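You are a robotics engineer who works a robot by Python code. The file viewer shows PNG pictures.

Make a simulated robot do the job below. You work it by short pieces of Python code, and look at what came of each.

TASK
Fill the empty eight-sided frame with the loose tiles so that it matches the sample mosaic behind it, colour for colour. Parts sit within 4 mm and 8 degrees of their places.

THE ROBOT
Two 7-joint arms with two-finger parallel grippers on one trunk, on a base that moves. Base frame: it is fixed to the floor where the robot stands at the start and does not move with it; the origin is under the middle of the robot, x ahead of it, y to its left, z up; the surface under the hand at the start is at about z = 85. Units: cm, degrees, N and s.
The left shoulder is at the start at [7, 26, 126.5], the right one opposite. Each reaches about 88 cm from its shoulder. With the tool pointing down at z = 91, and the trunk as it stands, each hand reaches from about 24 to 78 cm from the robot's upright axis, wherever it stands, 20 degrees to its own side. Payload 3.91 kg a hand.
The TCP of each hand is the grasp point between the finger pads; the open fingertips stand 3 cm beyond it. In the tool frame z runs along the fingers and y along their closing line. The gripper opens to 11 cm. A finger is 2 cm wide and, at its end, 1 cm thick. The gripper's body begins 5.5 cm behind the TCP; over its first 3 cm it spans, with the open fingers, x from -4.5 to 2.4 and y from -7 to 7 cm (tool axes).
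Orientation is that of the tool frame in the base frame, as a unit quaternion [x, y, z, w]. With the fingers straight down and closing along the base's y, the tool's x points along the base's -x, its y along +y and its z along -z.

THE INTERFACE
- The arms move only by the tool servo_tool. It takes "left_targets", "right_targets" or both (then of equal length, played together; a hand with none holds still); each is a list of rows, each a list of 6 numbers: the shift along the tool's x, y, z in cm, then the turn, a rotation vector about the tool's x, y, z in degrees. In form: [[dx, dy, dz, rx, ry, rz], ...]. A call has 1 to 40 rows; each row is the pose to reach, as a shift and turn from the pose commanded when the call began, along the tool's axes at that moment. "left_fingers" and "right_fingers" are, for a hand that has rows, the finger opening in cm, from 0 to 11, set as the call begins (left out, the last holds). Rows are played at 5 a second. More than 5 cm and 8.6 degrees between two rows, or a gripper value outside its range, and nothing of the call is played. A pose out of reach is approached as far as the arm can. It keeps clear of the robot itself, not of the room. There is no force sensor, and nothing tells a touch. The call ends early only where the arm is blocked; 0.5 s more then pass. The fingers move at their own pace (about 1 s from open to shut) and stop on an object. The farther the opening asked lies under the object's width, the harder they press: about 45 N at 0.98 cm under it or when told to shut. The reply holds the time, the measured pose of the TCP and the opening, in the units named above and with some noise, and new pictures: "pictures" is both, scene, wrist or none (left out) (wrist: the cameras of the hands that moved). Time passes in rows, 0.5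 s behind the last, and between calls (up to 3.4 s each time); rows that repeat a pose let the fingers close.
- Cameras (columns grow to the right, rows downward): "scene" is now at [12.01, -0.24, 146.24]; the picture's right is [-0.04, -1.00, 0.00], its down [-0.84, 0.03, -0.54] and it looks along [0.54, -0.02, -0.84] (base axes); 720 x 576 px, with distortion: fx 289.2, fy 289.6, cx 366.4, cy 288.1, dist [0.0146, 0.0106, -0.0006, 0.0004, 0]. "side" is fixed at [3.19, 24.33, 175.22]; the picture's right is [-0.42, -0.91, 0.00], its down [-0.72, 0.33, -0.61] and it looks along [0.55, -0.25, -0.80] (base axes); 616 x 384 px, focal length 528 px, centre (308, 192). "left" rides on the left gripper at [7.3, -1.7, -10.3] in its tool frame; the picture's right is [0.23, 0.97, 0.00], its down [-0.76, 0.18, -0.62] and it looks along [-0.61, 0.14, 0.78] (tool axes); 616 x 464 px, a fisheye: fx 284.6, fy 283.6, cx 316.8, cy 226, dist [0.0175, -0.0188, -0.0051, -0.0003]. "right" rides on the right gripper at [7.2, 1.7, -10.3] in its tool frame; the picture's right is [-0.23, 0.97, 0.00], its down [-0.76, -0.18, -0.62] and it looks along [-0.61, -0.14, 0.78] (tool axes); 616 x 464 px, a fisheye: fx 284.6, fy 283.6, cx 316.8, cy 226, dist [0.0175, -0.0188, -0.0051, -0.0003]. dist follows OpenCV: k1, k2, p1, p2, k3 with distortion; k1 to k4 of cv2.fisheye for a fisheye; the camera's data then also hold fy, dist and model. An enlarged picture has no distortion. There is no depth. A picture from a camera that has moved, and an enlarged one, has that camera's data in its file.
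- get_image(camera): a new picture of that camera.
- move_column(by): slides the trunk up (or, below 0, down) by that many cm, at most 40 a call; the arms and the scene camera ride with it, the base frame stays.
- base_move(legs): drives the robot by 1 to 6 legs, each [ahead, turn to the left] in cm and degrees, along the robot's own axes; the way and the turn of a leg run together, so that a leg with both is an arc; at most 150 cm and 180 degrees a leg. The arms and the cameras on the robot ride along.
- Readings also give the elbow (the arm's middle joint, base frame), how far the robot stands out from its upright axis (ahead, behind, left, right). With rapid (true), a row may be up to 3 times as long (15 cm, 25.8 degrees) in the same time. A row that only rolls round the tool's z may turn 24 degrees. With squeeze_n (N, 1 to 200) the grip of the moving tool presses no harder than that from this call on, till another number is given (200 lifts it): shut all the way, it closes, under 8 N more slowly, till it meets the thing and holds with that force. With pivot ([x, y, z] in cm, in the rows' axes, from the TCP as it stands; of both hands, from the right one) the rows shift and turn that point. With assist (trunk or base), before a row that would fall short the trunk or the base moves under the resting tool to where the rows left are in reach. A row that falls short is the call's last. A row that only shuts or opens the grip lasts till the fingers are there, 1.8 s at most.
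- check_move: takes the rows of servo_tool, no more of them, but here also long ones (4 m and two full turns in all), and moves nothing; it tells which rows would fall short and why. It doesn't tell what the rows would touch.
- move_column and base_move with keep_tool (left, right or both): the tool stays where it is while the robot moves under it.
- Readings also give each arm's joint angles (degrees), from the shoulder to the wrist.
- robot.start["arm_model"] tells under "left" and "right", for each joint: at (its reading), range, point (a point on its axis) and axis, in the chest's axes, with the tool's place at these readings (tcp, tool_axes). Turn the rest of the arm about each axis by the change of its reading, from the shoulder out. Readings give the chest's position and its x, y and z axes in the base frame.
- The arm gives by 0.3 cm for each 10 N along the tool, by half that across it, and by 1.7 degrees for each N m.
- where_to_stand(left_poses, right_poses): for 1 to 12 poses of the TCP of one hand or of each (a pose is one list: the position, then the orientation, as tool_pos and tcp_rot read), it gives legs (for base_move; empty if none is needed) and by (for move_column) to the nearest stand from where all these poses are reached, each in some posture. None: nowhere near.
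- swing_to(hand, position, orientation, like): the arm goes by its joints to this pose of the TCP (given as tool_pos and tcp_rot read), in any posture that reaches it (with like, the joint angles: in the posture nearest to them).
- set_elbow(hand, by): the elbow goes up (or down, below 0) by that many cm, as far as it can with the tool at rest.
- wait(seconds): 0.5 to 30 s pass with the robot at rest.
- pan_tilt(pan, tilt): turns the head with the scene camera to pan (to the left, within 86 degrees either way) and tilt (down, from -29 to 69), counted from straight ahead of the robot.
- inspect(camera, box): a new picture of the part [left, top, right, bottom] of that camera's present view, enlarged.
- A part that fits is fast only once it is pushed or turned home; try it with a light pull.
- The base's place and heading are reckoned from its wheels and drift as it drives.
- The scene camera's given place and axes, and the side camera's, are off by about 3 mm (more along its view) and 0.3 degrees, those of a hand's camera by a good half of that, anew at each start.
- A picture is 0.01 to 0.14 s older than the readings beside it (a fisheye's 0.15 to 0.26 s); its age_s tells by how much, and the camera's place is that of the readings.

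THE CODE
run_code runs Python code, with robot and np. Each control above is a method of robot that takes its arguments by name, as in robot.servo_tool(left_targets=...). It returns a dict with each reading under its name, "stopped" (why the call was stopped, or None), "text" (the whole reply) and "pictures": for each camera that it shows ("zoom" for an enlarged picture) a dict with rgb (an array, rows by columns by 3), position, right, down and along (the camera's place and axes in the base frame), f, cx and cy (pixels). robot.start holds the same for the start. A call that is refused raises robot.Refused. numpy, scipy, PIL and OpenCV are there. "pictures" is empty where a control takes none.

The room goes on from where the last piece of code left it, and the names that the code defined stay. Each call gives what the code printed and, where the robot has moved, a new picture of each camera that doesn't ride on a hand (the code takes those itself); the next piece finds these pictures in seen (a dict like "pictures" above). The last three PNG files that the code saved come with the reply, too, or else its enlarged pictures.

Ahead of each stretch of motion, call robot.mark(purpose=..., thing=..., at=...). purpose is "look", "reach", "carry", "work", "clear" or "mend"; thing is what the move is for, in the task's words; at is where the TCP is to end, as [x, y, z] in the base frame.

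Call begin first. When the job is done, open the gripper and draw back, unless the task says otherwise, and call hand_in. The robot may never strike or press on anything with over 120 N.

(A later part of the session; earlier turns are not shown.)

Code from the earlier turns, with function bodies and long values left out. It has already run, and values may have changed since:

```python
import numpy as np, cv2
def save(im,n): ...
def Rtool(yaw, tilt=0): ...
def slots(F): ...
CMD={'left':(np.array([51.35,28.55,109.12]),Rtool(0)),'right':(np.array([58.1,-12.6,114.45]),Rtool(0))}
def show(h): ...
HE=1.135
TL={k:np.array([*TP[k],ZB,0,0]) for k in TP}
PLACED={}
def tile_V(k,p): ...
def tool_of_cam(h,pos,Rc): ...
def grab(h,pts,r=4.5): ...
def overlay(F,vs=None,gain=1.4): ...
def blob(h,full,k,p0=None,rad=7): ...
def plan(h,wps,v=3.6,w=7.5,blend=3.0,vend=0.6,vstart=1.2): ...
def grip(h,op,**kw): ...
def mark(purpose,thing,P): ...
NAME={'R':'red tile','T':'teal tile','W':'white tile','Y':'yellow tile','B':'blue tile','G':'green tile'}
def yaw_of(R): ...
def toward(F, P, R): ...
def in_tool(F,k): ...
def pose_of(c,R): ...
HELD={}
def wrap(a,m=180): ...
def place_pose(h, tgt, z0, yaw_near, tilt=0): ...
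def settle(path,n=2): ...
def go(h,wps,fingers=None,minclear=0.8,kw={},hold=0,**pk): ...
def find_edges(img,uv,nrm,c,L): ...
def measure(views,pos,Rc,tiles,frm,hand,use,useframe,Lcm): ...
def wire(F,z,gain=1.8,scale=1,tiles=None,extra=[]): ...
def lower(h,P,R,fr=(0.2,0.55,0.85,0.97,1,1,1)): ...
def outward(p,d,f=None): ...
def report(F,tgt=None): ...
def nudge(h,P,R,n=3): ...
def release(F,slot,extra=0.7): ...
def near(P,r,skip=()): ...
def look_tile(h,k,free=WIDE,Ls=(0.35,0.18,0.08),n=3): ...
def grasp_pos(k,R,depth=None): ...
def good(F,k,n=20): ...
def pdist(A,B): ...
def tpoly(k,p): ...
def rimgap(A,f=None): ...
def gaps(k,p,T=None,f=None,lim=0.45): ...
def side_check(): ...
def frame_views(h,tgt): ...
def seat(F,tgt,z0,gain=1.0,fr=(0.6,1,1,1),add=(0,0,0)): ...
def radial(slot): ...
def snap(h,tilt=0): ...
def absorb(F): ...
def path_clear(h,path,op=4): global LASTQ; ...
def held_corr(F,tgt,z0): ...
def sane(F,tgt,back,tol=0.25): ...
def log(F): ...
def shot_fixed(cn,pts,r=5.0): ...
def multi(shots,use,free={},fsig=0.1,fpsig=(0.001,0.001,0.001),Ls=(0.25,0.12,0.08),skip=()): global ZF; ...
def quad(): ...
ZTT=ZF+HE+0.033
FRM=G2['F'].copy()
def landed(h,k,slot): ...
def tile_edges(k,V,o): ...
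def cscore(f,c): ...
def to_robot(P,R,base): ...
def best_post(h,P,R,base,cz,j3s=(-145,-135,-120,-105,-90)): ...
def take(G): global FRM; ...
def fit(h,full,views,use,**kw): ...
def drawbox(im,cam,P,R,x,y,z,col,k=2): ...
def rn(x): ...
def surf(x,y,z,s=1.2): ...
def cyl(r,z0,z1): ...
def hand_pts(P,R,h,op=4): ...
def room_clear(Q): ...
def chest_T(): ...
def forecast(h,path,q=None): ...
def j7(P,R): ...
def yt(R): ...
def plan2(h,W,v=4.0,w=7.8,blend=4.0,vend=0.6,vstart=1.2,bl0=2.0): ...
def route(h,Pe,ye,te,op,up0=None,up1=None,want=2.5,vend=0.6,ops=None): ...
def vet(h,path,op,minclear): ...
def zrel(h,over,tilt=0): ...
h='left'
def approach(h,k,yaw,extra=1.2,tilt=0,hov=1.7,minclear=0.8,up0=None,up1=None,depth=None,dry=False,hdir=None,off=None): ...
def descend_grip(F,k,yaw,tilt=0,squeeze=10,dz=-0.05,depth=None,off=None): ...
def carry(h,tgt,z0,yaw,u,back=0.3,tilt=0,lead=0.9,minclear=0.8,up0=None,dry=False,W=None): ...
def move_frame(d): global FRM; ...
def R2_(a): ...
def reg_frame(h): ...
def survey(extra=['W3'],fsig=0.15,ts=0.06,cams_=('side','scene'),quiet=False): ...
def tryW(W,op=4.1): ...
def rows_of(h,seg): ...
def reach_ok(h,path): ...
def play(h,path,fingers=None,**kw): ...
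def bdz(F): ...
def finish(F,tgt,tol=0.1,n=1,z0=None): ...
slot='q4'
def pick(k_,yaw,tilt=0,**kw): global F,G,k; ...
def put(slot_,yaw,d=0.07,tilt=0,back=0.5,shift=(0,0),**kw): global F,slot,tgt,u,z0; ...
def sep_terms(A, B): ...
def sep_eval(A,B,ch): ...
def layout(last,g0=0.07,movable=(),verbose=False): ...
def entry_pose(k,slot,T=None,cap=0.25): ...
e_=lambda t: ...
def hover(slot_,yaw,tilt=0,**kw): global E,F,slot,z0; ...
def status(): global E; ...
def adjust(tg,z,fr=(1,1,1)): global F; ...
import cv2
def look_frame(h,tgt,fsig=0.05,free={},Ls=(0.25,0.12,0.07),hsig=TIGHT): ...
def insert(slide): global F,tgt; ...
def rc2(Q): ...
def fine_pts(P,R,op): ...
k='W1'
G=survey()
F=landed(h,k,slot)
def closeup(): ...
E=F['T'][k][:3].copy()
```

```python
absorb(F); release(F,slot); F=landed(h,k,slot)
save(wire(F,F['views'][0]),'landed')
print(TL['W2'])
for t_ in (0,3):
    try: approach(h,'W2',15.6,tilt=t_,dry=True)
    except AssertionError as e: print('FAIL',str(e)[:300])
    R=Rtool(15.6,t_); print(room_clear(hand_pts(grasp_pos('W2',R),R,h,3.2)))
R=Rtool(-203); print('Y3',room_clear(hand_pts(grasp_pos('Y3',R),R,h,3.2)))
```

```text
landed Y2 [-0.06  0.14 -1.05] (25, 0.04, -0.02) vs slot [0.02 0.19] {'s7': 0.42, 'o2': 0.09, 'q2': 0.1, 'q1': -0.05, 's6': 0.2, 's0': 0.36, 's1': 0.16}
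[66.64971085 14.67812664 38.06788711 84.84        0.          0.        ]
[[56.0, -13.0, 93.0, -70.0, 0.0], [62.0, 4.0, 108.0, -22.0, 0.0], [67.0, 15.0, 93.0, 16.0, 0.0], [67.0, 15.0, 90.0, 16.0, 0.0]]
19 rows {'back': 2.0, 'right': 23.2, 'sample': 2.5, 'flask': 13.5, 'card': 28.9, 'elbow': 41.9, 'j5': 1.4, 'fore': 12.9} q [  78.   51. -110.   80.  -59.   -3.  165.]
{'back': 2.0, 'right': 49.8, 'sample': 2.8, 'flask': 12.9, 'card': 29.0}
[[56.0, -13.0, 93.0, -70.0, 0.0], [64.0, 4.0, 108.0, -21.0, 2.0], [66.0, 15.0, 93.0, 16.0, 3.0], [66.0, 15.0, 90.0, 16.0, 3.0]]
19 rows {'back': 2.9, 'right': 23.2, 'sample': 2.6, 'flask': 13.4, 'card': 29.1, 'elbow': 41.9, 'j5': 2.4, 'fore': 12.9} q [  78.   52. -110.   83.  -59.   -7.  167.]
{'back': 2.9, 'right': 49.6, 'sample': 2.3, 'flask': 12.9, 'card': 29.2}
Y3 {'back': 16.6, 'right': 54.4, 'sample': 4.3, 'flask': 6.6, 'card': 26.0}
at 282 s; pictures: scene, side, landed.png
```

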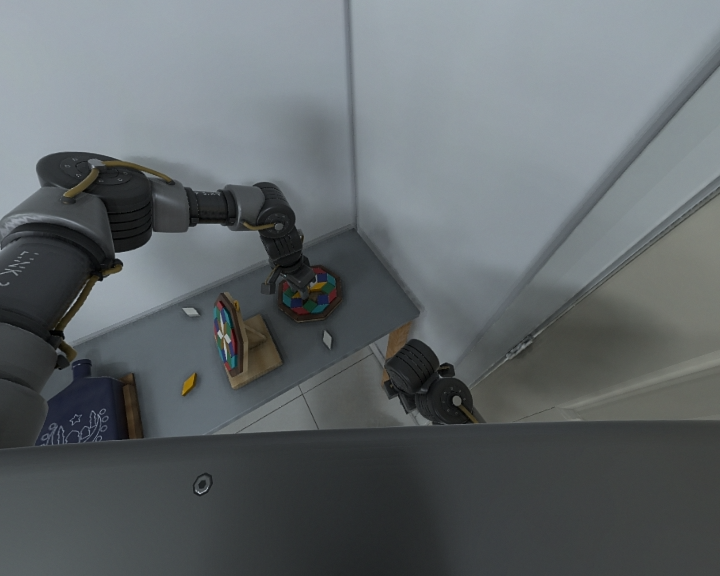

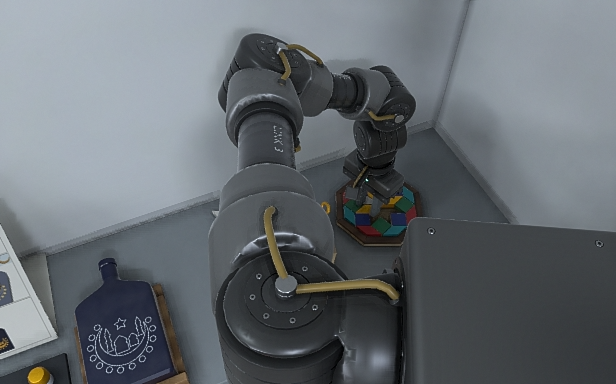

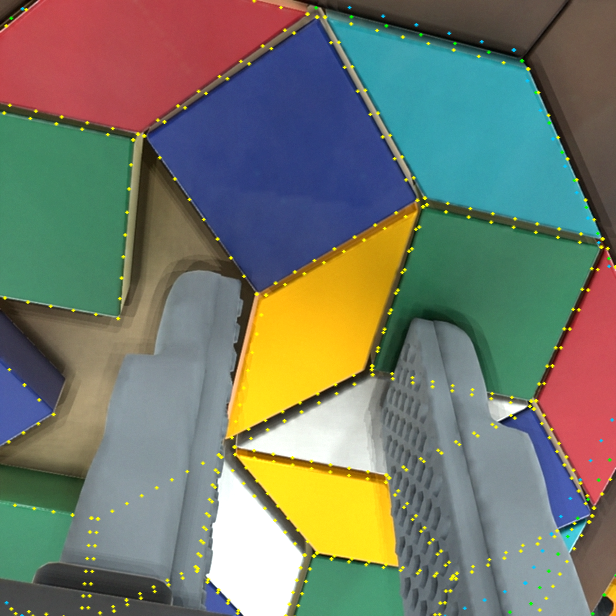

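```python
t_=2; pick('W2',15.6,tilt=t_,depth=0.44)
```

```text
[[56.0, -13.0, 93.0, -70.0, 0.0], [64.0, 4.0, 108.0, -21.0, 1.0], [67.0, 15.0, 93.0, 16.0, 2.0], [67.0, 15.0, 90.0, 16.0, 2.0]]
19 rows {'back': 2.6, 'right': 23.2, 'sample': 2.7, 'flask': 13.5, 'card': 29.0, 'elbow': 41.9, 'j5': 2.1, 'fore': 12.9} q [  78.   52. -110.   82.  -59.   -6.  166.]
t 285.7 left [66.45 14.8  90.43] err [-0.1   0.15  0.13] [-0.17  0.13 -0.31] open 3.31 q [79.2, 52.0, -112.2, 83.2, -58.2, -5.0, 166.8] elbow [54.28, 31.17, 129.09] chest [0.06, 0.08, 135.12] out [56.0, 28.4, 61.7, 33.9]
dcam [ 0.   -0.   -0.07  0.    0.01 -0.  ] {'W2': (56, 0.01, 0.01)} frame [0. 0. 0.]
 tool-cmd [-0.114  0.087 -0.062] [ 0.01 -0.04 -0.32] tip z 87.24
 tile moved [-0.01  0.03 -0.03]
t 288.2 left [66.46 14.6  88.81] err [-0.19  0.    0.17] [-0.08  0.21  0.12] open 1.99 q [77.2, 50.5, -113.1, 80.7, -55.7, -4.7, 166.5] elbow [54.42, 30.38, 128.44] chest [0.02, 0.0, 135.57] out [56.0, 28.4, 61.1, 34.0]
dcam [ 0.05  0.05 -0.2  -0.    0.01  0.  ] {'W2': (38, 0.03, 0.03)} frame [0. 0. 0.]
 tool-cmd [-0.339 -0.042  0.144] [-0.01  0.13 -0.09] tip z 85.78
 in hand [-0.154  0.007  3.373] [22.66 -0.01 -0.22] depth 0.26
frame moved [-0.001  0.002  0.002] now [ 55.28 -15.43  -1.83] cams [ 0.   -0.    0.   -0.   -0.    0.   -0.1  -0.08  0.04 -0.02  0.   -0.14] F (300, 0.08, -0.03)
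  o5 R3 (69, 0.05, -0.01) [-0.1  -0.05] -0.2 {'o6': 0.21, 'o4': 0.17, 'q5': 0.1, 'q4': 0.16, 'rim4': -0.02, 'rim5': -0.01}
  o6 T3 (59, 0.03, 0.01) [-0.01 -0.08] 0.1 {'o5': 0.21, 'o7': 0.18, 'q6': 0.06, 'q5': 0.12, 's6': 0.15, 'rim5': 0.0, 'rim6': 0.01}
  o7 R4 (56, 0.02, -0.0) [ 0.04 -0.06] -0.1 {'o6': 0.18, 'o0': 0.16, 'q6': 0.11, 'q7': 0.1, 's7': 0.19, 'rim6': 0.01, 'rim7': 0.02}
  o0 T4 (57, 0.02, -0.0) [ 0.05 -0.04] -0.1 {'o7': 0.16, 'q7': 0.08, 'o1': 0.28, 'q0': 0.12, 's0': 0.09, 'rim0': 0.05, 'rim7': 0.02}
  q6 B4 (56, 0.04, 0.02) [-0.01 -0.11] -0.0 {'o6': 0.06, 'o7': 0.11, 'q7': 0.19, 's7': 0.07, 'q5': 0.18, 's6': 0.12, 'rim6': 0.01}
  q7 G4 (57, 0.01, 0.0) [ 0.05 -0.04] 0.1 {'o7': 0.1, 'o0': 0.08, 'q6': 0.19, 's7': 0.18, 'q0': 0.17, 's0': 0.07, 'rim7': 0.05}
  s7 W4 (90, 0.08, -0.02) [-0.03 -0.11] -0.0 {'o7': 0.19, 'q6': 0.07, 'q7': 0.18, 's6': 0.07, 's0': 0.23, 's2': 0.3}
  o1 R2 (57, 0.02, -0.01) [-0.03  0.13] 0.0 {'o0': 0.28, 'o2': 0.14, 'q0': 0.14, 'q1': 0.05, 's1': 0.16, 'rim0': 0.06, 'rim1': -0.02}
  o2 T1 (57, 0.03, -0.01) [-0.01  0.12] -0.2 {'o1': 0.14, 'o3': 0.22, 'q2': 0.13, 'q1': 0.14, 's2': 0.2, 'rim1': -0.02, 'rim2': -0.04}
  o4 T2 (56, 0.03, -0.0) [-0.11 -0.01] 0.2 {'o5': 0.17, 'o3': 0.23, 'q4': 0.09, 'q3': 0.14, 'rim3': -0.02, 'rim4': -0.03}
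  o3 R1 (56, 0.02, 0.0) [-0.06  0.06] 0.3 {'o2': 0.22, 'o4': 0.23, 'q3': 0.1, 'q2': 0.09, 'rim2': -0.01, 'rim3': 0.0}
  q5 G1 (80, 0.03, 0.01) [-0.07 -0.06] -0.1 {'o5': 0.1, 'o6': 0.12, 'q6': 0.18, 'q4': 0.21, 's6': 0.12, 'rim5': 0.02}
  q4 B2 (59, 0.05, 0.02) [-0.06  0.05] 0.7 {'o5': 0.16, 'o4': 0.09, 'q5': 0.21, 'q3': 0.11, 'rim4': 0.06}
  q0 B3 (56, 0.03, -0.0) [0.04 0.03] -0.3 {'o0': 0.12, 'q7': 0.17, 'o1': 0.14, 'q1': 0.14, 's0': 0.1, 's1': 0.06, 'rim0': 0.05}
  q3 G2 (56, 0.08, 0.02) [-0.04  0.02] 1.2 {'o4': 0.14, 'o3': 0.1, 'q4': 0.11, 'q2': 0.17, 'rim3': 0.06}
  q2 B1 (56, 0.02, 0.01) [-0.04  0.08] -0.3 {'o2': 0.13, 'o3': 0.09, 'q3': 0.17, 'q1': 0.18, 's2': 0.08, 'rim2': 0.02}
  q1 G3 (58, 0.03, 0.0) [0.04 0.06] 0.0 {'o1': 0.05, 'o2': 0.14, 'q0': 0.14, 'q2': 0.18, 's1': 0.1, 's2': 0.1, 'rim1': 0.03}
  s6 Y1 (88, 0.03, 0.0) [-0.03 -0.07] 0.0 {'o6': 0.15, 'q6': 0.12, 's7': 0.07, 'q5': 0.12, 's1': 0.29, 's2': 0.22}
  s0 Y4 (56, 0.04, 0.0) [ 0.11 -0.01] -0.3 {'o0': 0.09, 'q7': 0.07, 's7': 0.23, 'q0': 0.1, 's1': 0.16}
  s1 W1 (62, 0.02, 0.0) [0.08 0.06] -0.3 {'o1': 0.16, 'q0': 0.06, 'q1': 0.1, 's6': 0.29, 's0': 0.16, 's2': 0.19}
  s2 Y2 (83, 0.02, 0.0) [-0.05  0.07] -1.4 {'s7': 0.3, 'o2': 0.2, 'q2': 0.08, 'q1': 0.1, 's6': 0.22, 's1': 0.19}
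at 288 s; pictures: scene, side, w.png
```

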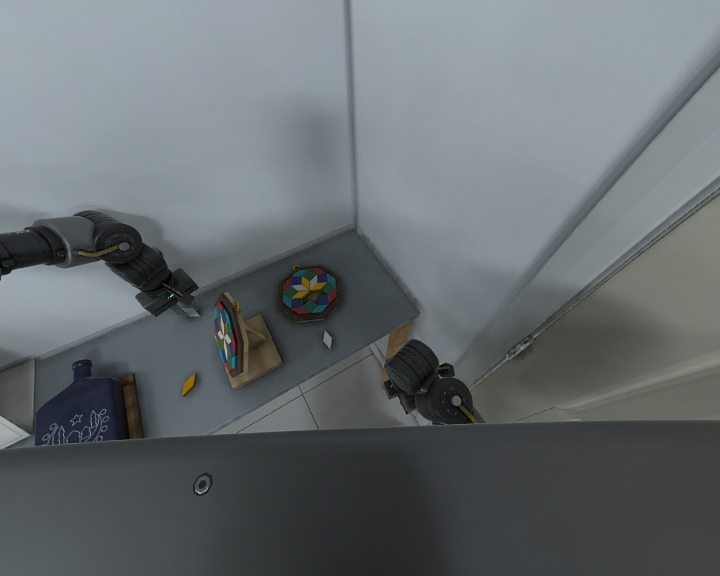

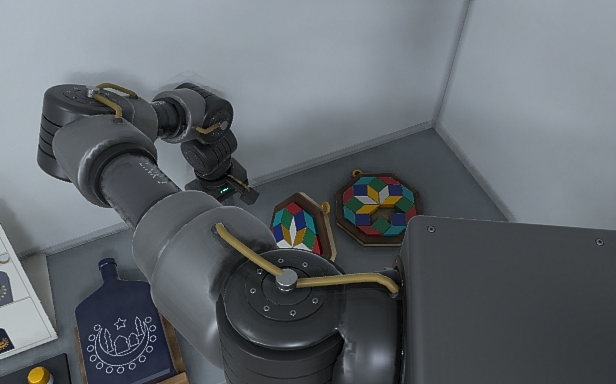

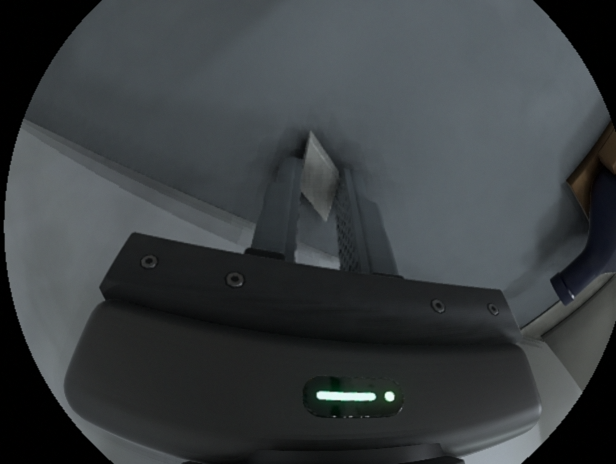

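```python
take(G)
for s_ in ('s3','s5'): e0=entry_pose('W3',s_); print(s_,e0.round(2),gaps('W3',e0))
hover('s5',-158.7,tilt=t_)
```

```text
s3 [ 53.34 -13.42 132.79] {'s7': 0.16, 'o3': 0.21, 'q3': 0.05, 'q2': 0.15, 's6': 0.18, 's0': 0.3, 's1': 0.28, 's2': 0.05}
s5 [ 53.24 -17.26 223.46] {'o5': 0.27, 's7': 0.21, 'q5': 0.17, 'q4': 0.12, 's6': 0.12, 's0': 0.3, 's1': 0.17, 's2': 0.17}
entry [ 53.24 -17.26 223.46] {'o5': 0.27, 's7': 0.21, 'q5': 0.17, 'q4': 0.12, 's6': 0.12, 's0': 0.3, 's1': 0.17, 's2': 0.17}
[[67.0, 15.0, 93.0, 16.0, 2.0], [64.0, 4.0, 100.0, -45.0, 2.0], [53.0, -17.0, 93.0, -159.0, 2.0], [53.0, -17.0, 92.0, -159.0, 2.0]]
32 rows {'back': 2.5, 'right': 17.7, 'sample': 2.9, 'flask': 13.5, 'card': 29.1, 'elbow': 35.8, 'j5': 2.1, 'fore': 14.7} q [  88.    6. -131.   76.  -49.    9.   34.]
t 294.7 left [ 53.48 -17.22  91.04] err [ 0.   -0.08 -0.04] [-0.02  0.21  0.13] open 1.99 q [87.1, 7.2, -127.0, 76.2, -51.8, 7.2, 32.6] elbow [52.79, 2.32, 131.41] chest [0.05, 0.08, 135.32] out [61.1, 28.4, 36.3, 34.0]
dcam [ 0.28 -0.04 -0.1  -0.1   0.13  0.02] {'Y1': (20, 0.02, -0.01), 'B2': (7, 0.01, 0.01), 'G1': (3, 1.02, 1.02), 'W4': (28, 0.04, -0.03), 'R3': (11, 0.02, -0.02), 'G2': (42, 0.06, 0.05), 'B4': (42, 0.03, -0.02), 'Y2': (28, 0.02, -0.01), 'T2': (15, 0.04, -0.04), 'Y4': (27, 0.01, 0.0), 'T3': (22, 0.01, -0.01), 'W1': (42, 0.05, -0.0), 'B1': (42, 0.11, 0.11), 'G4': (28, 0.02, -0.01), 'R1': (28, 0.02, -0.02), 'R4': (28, 0.01, -0.01), 'G3': (28, 0.52, 0.51), 'B3': (56, 0.09, 0.09), 'T4': (42, 0.04, 0.04), 'T1': (28, 0.04, -0.03), 'R2': (36, 0.08, 0.08), 'W2': (39, 0.1, 0.1), 'F': (194, 0.13, 0.02)} frame [-0.004  0.001 -0.003]
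 tool-cmd [ 0.107 -0.028  0.118] [-0.18  0.28  0.07] tip z 88.20
 held W2 [  53.32  -17.29 -136.48   87.27   -0.2     0.3 ] dheld [-0.01 -0.01 -0.   -0.   -0.02  0.01]
 err [ 0.08  -0.029] 0.06
 gaps {'o5': 0.31, 's7': 0.16, 'q5': 0.11, 'q4': 0.2, 's6': 0.06, 's0': 0.22, 's1': 0.13, 's2': 0.2}
entry now [ 53.25 -17.27 223.34] {'o5': 0.26, 's7': 0.22, 'q5': 0.16, 'q4': 0.13, 's6': 0.13, 's0': 0.28, 's1': 0.19, 's2': 0.16} 
 err [ 0.069 -0.02 ] 0.18 z [87.27 -0.2   0.3 ] z0 86.21
at 295 s; pictures: scene, side, w.png
```

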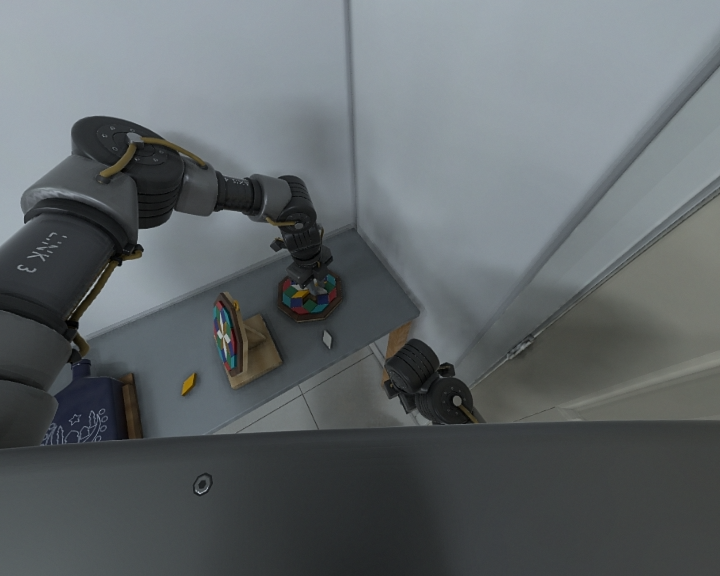

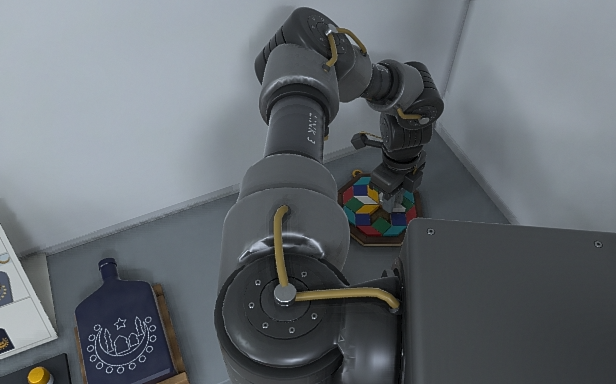

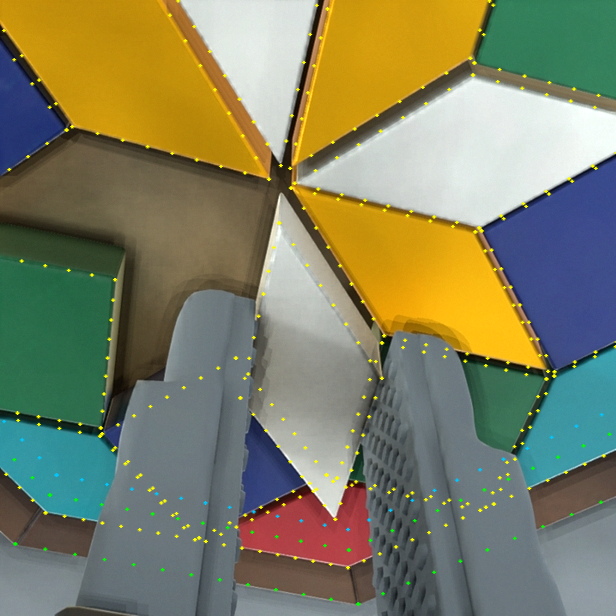

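```python
insert(e_(223.2+22.5)*0.22)
```

```text
step [-0.069  0.02  -1.065] slide [-0.09 -0.2 ]
dcam [ 0.29  0.06 -0.01 -0.07  0.16  0.13] {'Y1': (20, 0.01, -0.01), 'G1': (4, 1.07, 1.07), 'B2': (7, 0.01, 0.01), 'R3': (10, 0.02, -0.02), 'W4': (28, 0.02, -0.01), 'B4': (42, 0.02, -0.0), 'G2': (42, 0.04, 0.04), 'T3': (22, 0.02, 0.01), 'T2': (16, 0.03, -0.02), 'Y2': (28, 0.01, -0.01), 'Y4': (27, 0.01, -0.01), 'W1': (42, 0.03, -0.01), 'G4': (28, 0.01, 0.0), 'B1': (42, 0.09, 0.09), 'R4': (28, 0.02, 0.01), 'R1': (28, 0.01, -0.01), 'B3': (56, 0.06, 0.06), 'G3': (28, 0.46, 0.45), 'T4': (28, 0.01, 0.01), 'T1': (28, 0.02, -0.0), 'R2': (19, 0.06, -0.01), 'W2': (25, 0.14, 0.14), 'F': (198, 0.11, -0.03)} frame [-0.004  0.001 -0.003]
 tool-cmd [ 0.075 -0.068  0.174] [-0.22  0.31  0.06] tip z 87.19
 held W2 [  53.12  -17.51 -136.5    86.26   -0.23    0.32] dheld [-0.01 -0.01 -0.   -0.   -0.01  0.02]
 err [-0.033 -0.042] 0.16
 gaps {'o5': 0.05, 'q5': -0.03, 'q4': 0.12, 's6': 0.16, 's1': 0.22}
at 296 s; pictures: scene, side, w.png
```

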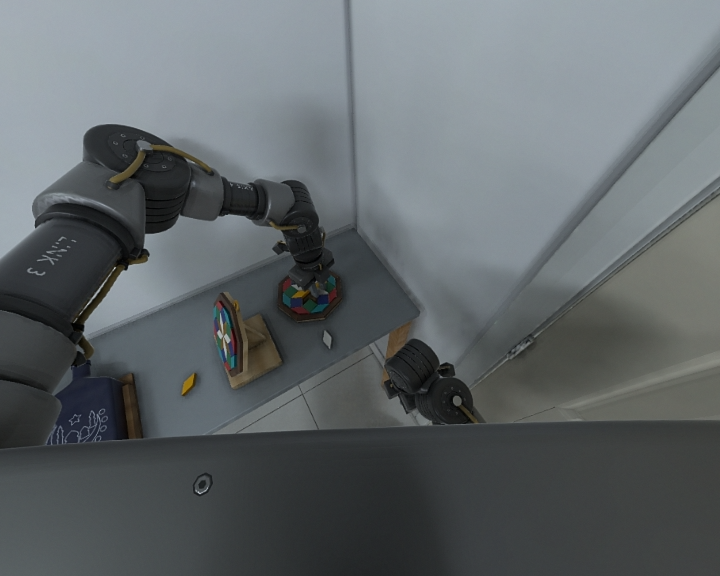

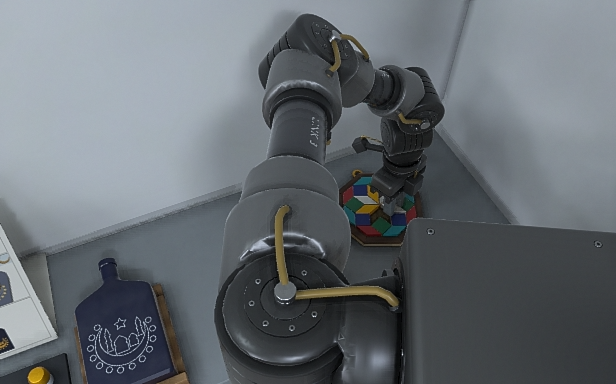

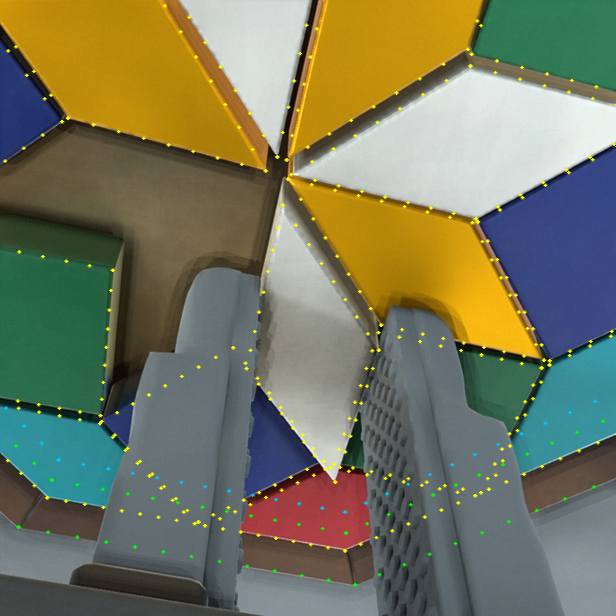

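```python
absorb(F); release(F,slot); F=landed(h,k,slot)
save(wire(F,F['views'][0]),'landed')
e0=entry_pose('W3','s3'); print(e0.round(2),gaps('W3',e0),TL['Y2'][:3].round(2),TL['G2'][:3].round(2))
p_=approach(h,'W3',-169,dry=True); print(TL['W3'])
print(Rtool(0,6).apply([1,0,0]))
R=Rtool(-203.7,6); print(forecast(h,[(np.r_[e0[:2],91],R)],LASTQ)[0][0].round())
```

```text
landed W2 [ 0.06  0.07 -0.05] (42, 0.02, 0.0) vs slot [-0.07 -0.12] {'o5': 0.13, 's7': 0.23, 'q5': 0.02, 'q4': 0.14, 's6': 0.15, 's0': 0.32, 's1': 0.2, 's2': 0.28}
[ 53.37 -13.42 132.77] {'s7': 0.15, 'o3': 0.19, 'q3': 0.05, 'q2': 0.15, 's6': 0.21, 's0': 0.28, 's1': 0.3, 's2': 0.05, 's5': 0.24} [ 55.37 -12.62 -93.48] [ 50.6  -13.31 -68.22]
[[53.0, -17.0, 93.0, -159.0, 2.0], [40.0, -13.0, 93.0, -169.0, 0.0], [40.0, -13.0, 90.0, -169.0, 0.0]]
11 rows {'back': 10.8, 'right': 17.6, 'sample': 7.6, 'flask': 37.9, 'card': 58.6, 'elbow': 35.5, 'j5': 14.6, 'fore': 12.5} q [  86.    5. -126.  104.  -55.  -12.   46.]
[ 40.0405259  -13.02110124 -11.69303138  84.84         0.           0.        ]
[-0.9945219   0.         -0.10452846]
[  90.    8. -135.   80.  -47.   13.   -9.]
at 297 s; pictures: scene, side, landed.png
```

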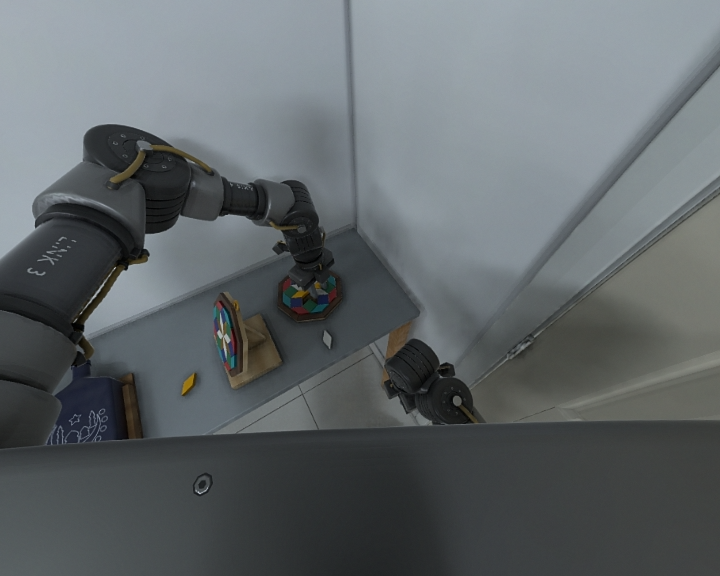

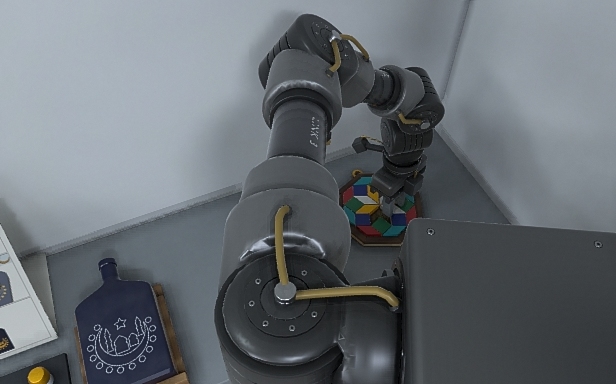

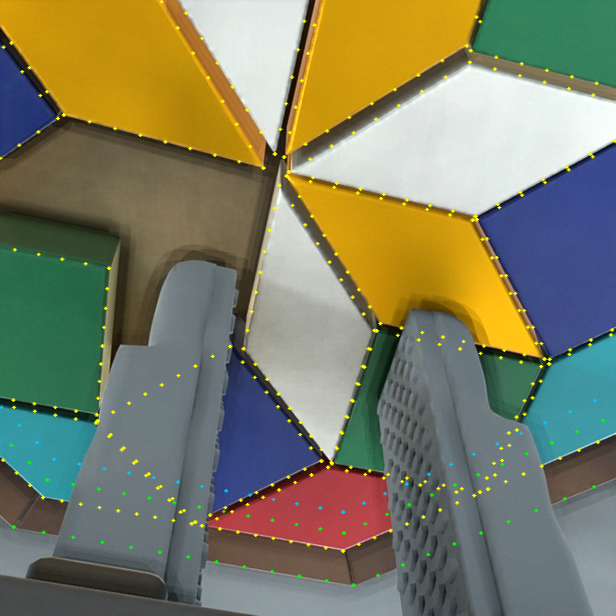

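```python
k='W3'; F=approach(h,k,-169,depth=0.45)
assert good(F,k) and np.abs((F['T'][k]-TL[k])[:2]).max()<0.4
F=descend_grip(F,k,-169,dz=bdz(F),depth=0.45); snap(h)
save(wire(F,F['views'][0],gain=1.5),'w')
```

```text
[[53.0, -17.0, 93.0, -159.0, 2.0], [40.0, -13.0, 93.0, -169.0, 0.0], [40.0, -13.0, 90.0, -169.0, 0.0]]
11 rows {'back': 10.8, 'right': 17.6, 'sample': 7.6, 'flask': 37.9, 'card': 58.6, 'elbow': 35.5, 'j5': 14.6, 'fore': 12.5} q [  86.    5. -126.  104.  -55.  -12.   46.]
t 299.1 left [ 40.15 -13.03  90.34] err [ 0.11 -0.01  0.08] [-0.03  0.34  0.02] open 3.21 q [85.3, 6.0, -126.1, 103.6, -54.8, -12.4, 45.8] elbow [52.44, 2.04, 130.52] chest [-0.02, 0.0, 135.33] out [51.0, 28.4, 34.7, 34.0]
dcam [ 0.   -0.   -0.16 -0.01 -0.02  0.  ] {'W3': (56, 0.02, 0.01)} frame [0. 0. 0.]
 tool-cmd [ 0.038 -0.    -0.041] [-0.25  0.38 -0.09] tip z 87.22
 tile moved [-0.03  0.08 -0.62]
t 301.4 left [ 39.91 -13.02  88.78] err [-0.06 -0.08  0.19] [-0.11  0.16  0.29] open 1.98 q [83.5, 5.2, -126.9, 101.7, -54.5, -13.7, 44.6] elbow [52.21, 1.48, 129.14] chest [-0.02, -0.01, 135.33] out [50.9, 28.4, 34.1, 34.0]
dcam [ 0.1   0.02 -0.05  0.01 -0.02  0.  ] {'W3': (30, 0.01, -0.0)} frame [0. 0. 0.]
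 tool-cmd [-0.182 -0.024  0.139] [-0.29  0.24  0.08] tip z 85.73
 in hand [0.057 0.016 3.317] [157.51  -0.05  -0.13] depth 0.29
at 301 s; pictures: scene, side, w.png
```

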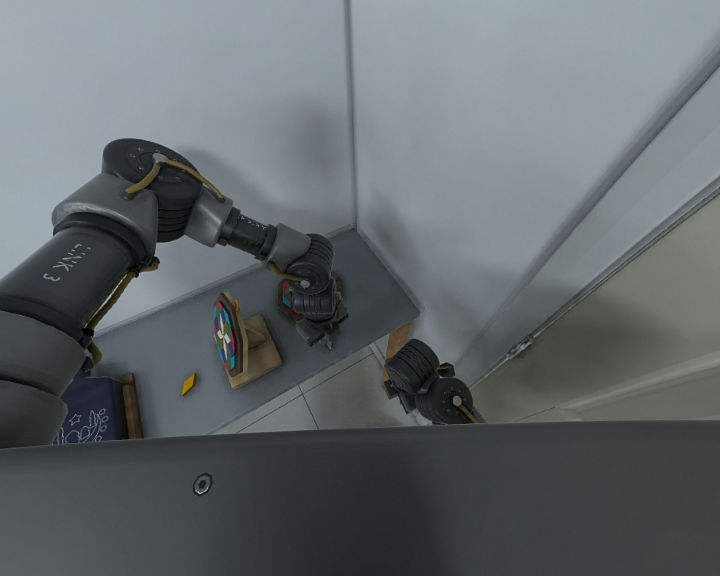

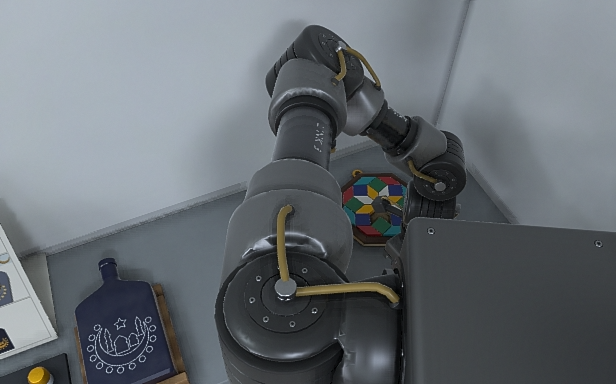

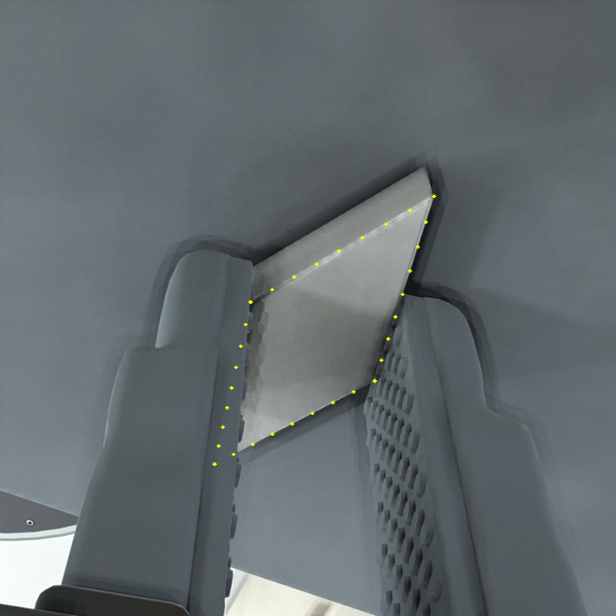

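```python
slot='s3'; E=entry_pose(k,slot); E[2]=slots(FRM)[slot][0][2]-0.3; z0=zrel(h,ZTT)
nC=e_(20.7); dC=e_(110.7)
def tool_for(xy,th,zb,tilt,yaw_near):
    _,c,Rr=HELD[h]; th0=pose_of(c,Rtool(0,0)*Rr)[2]; yaw=yaw_near+wrap(th-th0-yaw_near,180); R=Rtool(yaw,tilt)
    return np.r_[xy,zb]-R.apply(c+[0,0,HE/2]),R,yaw
def bottom(F):
    V=tile_V(k,F['T'][k])[4:]; g={s:round(float(pdist(V[:,:2],tpoly(j,F['T'][j]))),2) for s,j in PLACED.items()}
    d=V[:,:2].mean(0)-E[:2]; print(' bottom z',V[:,2].round(2),'lateral %.2f along %.2f'%(d@nC,d@dC),{s:v for s,v in g.items() if v<0.35}); return V
Pe,Re,ye=tool_for(E[:2]-0.25*nC+0.1*dC,E[2],87.12,7,-203.7); P0=CMD[h][0]; y0,_=yt(CMD[h][1]); print(E,Pe,ye,y0)
y0=y0 if abs(y0-ye)<180 else y0-360
W_=[[P0[0],P0[1],93,y0,0],[Pe[0],Pe[1],93.6,ye,7],[*Pe,ye,7]]
path=settle(plan2(h,W_,vend=0.25,bl0=1.5),2); print(np.round(yt(CMD[h][1]),1),[np.round(yt(R_),0).tolist() for p,R_ in path]); vet(h,path,2.04,0.8)
print([p.round(2).tolist() for p,_ in path[-7:]])
```

```text
[ 53.37277493 -13.4211965  132.86586356] [ 53.4957318  -13.56050676  90.98226794] -204.7541364423567 -169.73166731619415
[-169.7   -0.4] [[-170.0, -0.0], [-170.0, -0.0], [-175.0, 1.0], [-181.0, 2.0], [-188.0, 4.0], [-194.0, 5.0], [-199.0, 6.0], [-203.0, 7.0], [-205.0, 7.0], [-205.0, 7.0], [-205.0, 7.0], [-205.0, 7.0], [-205.0, 7.0]]
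13 rows {'back': 8.4, 'right': 20.7, 'sample': 7.2, 'flask': 37.8, 'card': 57.6, 'elbow': 35.5, 'j5': 13.4, 'fore': 12.3} q [  90.    8. -134.   78.  -48.   15.  -12.]
[[51.17, -13.45, 93.5], [52.64, -13.52, 93.47], [53.47, -13.56, 92.45], [53.5, -13.56, 91.47], [53.5, -13.56, 90.98], [53.5, -13.56, 90.98], [53.5, -13.56, 90.98]]
at 301 s; pictures: scene, side
```

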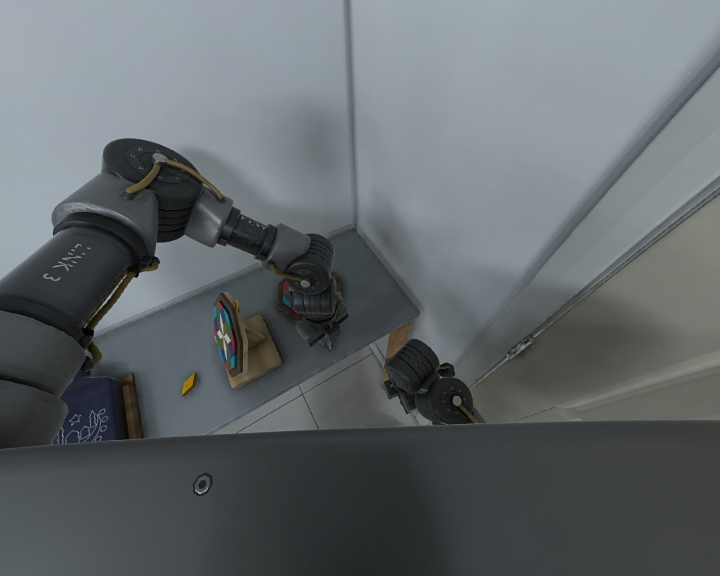

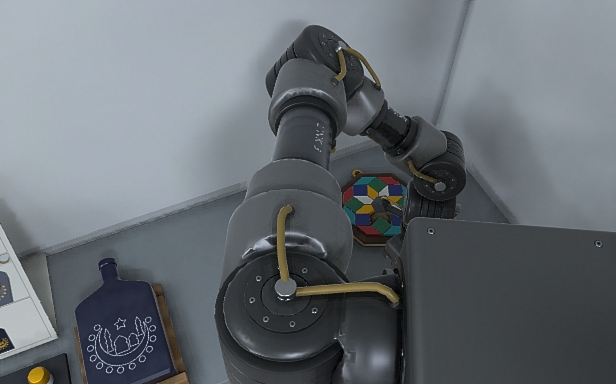

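```python
Pe=Pe+[0,0,0.1]; W_=[[P0[0],P0[1],93,y0,0],[Pe[0],Pe[1],93.6,ye,7],[*(Pe+[0,0,0.6]),ye,7]]
path=plan2(h,W_,vend=0.7,bl0=1.5)+[(Pe+[0,0,d],Re) for d in(0.2,0,0,0)]; vet(h,path,2.04,0.8)
mark('carry',NAME['W'],tool_for(E[:2],E[2],z0,0,-203.7)[0]); play(h,path); show(h)
F=look_frame(h,E); report(F,E); absorb(F); V=bottom(F); print(TL['Y2'][:3].round(2),TL['G2'][:3].round(2)); closeup()
```

```text
14 rows {'back': 8.4, 'right': 20.7, 'sample': 7.2, 'flask': 37.8, 'card': 57.6, 'elbow': 35.5, 'j5': 13.4, 'fore': 12.3} q [  90.    8. -134.   78.  -48.   15.  -12.]
t 304.3 left [ 53.5  -13.46  91.15] err [0.   0.1  0.07] [ 0.09 -0.09 -0.01] open 1.98 q [86.5, 10.3, -126.1, 76.8, -55.4, 11.0, -16.3] elbow [53.52, 4.23, 131.36] chest [0.01, 0.01, 135.45] out [64.4, 28.4, 38.4, 34.0]
dcam [ 0.3  -0.08 -0.09  0.03  0.12  0.07] {'Y2': (27, 0.01, 0.01), 'G2': (13, 0.03, 0.02), 'B1': (18, 0.01, 0.0), 'R1': (9, 0.01, 0.01), 'W2': (28, 0.01, 0.0), 'W1': (28, 0.01, -0.0), 'B2': (17, 0.02, -0.01), 'G3': (28, 0.39, 0.37), 'T2': (6, 0.02, -0.01), 'Y1': (28, 0.01, -0.0), 'T1': (28, 0.02, -0.01), 'Y4': (25, 0.03, -0.03), 'W4': (26, 0.01, -0.0), 'B3': (42, 0.04, 0.04), 'G1': (42, 0.05, -0.01), 'R2': (42, 0.08, 0.07), 'R3': (28, 0.01, -0.01), 'G4': (42, 0.05, 0.05), 'B4': (28, 0.02, -0.01), 'T3': (28, 0.01, -0.0), 'T4': (42, 0.06, 0.06), 'R4': (42, 0.07, 0.07), 'W3': (32, 0.04, 0.01), 'F': (176, 0.07, -0.02)} frame [-0.002 -0.    -0.006]
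 tool-cmd [ 0.096 -0.124  0.12 ] [-0.02  0.2  -0.18] tip z 88.20
 held W3 [ 53.26 -13.56 -47.29  87.33   2.94   6.56] dheld [ 0.   -0.01  0.    0.   -0.02 -0.03]
 err [-0.116 -0.143] -0.16
 bottom z [87.03 87.28 87.64 87.39] lateral -0.21 along -0.04 {'s7': 0.32, 'o3': 0.25, 'q3': -0.14, 'q2': 0.33, 's2': 0.28, 's5': 0.17}
[ 55.37 -12.62 -93.49] [ 50.6  -13.31 -68.22]
at 304 s; pictures: scene, side, w.png
```

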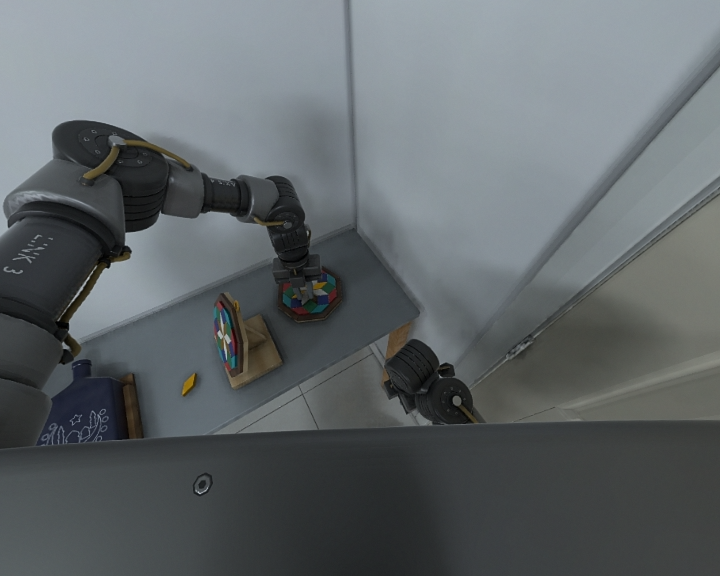

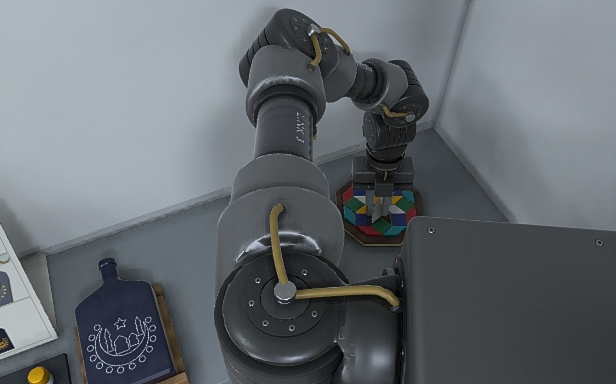

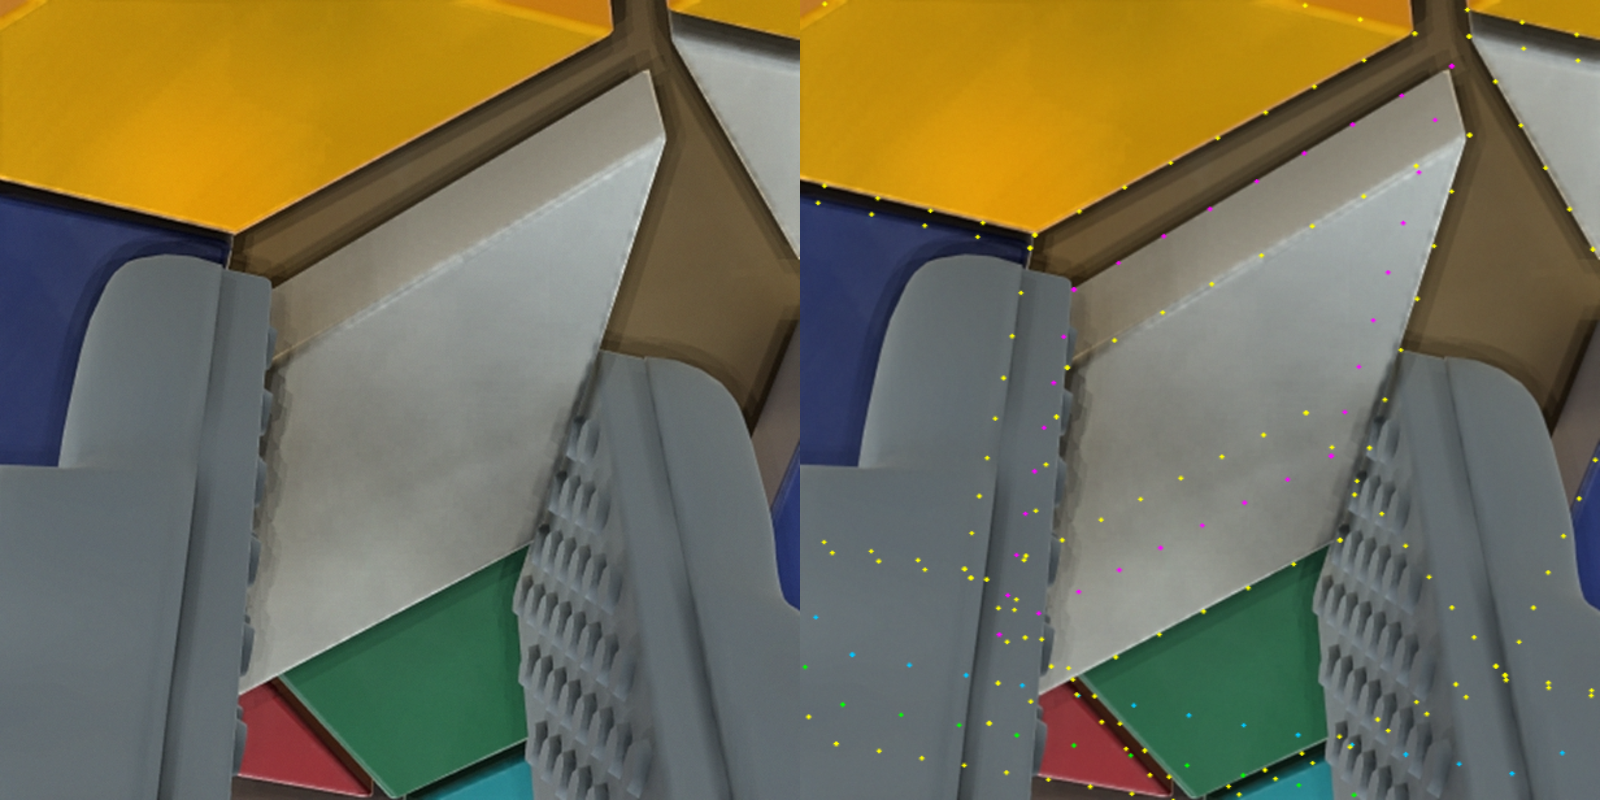

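```python
P0,R0=CMD[h]; lat=np.r_[0.30*nC+0.04*dC,0]; dn=np.array([0,0,-0.27])
mark('carry',NAME['W'],P0+dn+lat)
play(h,[(P0+dn*a+lat*b,R0) for a,b in((0.6,0),(1,0.1),(1,0.55),(1,1),(1,1),(1,1))])
FREE={j:[.08,.08,1.5,.002,.02,.02] for j in('Y2',)}
F=look_frame(h,E,free=FREE); report(F,E); V=bottom(F); print(F['T']['Y2'][:3].round(2),F['T']['G2'][:3].round(2)); closeup()
```

```text
dcam [ 0.22 -0.05 -0.06  0.02  0.19  0.11] {'Y2': (8, 0.04, 0.0), 'G2': (14, 0.02, -0.0), 'B1': (16, 0.02, -0.01), 'R1': (8, 0.01, -0.01), 'W2': (28, 0.01, -0.0), 'W1': (28, 0.01, 0.0), 'B2': (18, 0.01, 0.0), 'G3': (28, 0.4, 0.38), 'T2': (5, 0.04, -0.04), 'Y1': (28, 0.01, 0.0), 'T1': (28, 0.02, -0.0), 'Y4': (25, 0.01, -0.01), 'W4': (26, 0.01, -0.0), 'B3': (42, 0.06, 0.05), 'G1': (28, 0.32, 0.31), 'R2': (42, 0.07, 0.06), 'R3': (28, 0.01, -0.0), 'G4': (28, 0.01, 0.0), 'B4': (28, 0.01, -0.0), 'T3': (28, 0.01, -0.0), 'T4': (49, 0.03, 0.03), 'R4': (42, 0.05, 0.05), 'W3': (24, 0.04, -0.03), 'F': (176, 0.09, -0.04)} frame [-0.002  0.    -0.005]
 tool-cmd [0.077 0.037 0.198] [-0.01  0.17 -0.11] tip z 88.01
 held W3 [ 53.51 -13.26 -47.23  87.14   2.93   6.52] dheld [ 0.   -0.01  0.   -0.   -0.01 -0.01]
 err [0.134 0.162] -0.1
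 bottom z [86.84 87.09 87.45 87.2 ] lateral 0.13 along 0.15 {'o3': 0.18, 'q3': 0.19, 'q2': -0.05, 's1': 0.28, 's2': -0.03}
[ 55.38 -12.63 -92.93] [ 50.59 -13.31 -68.21]
at 306 s; pictures: scene, side, w.png
```

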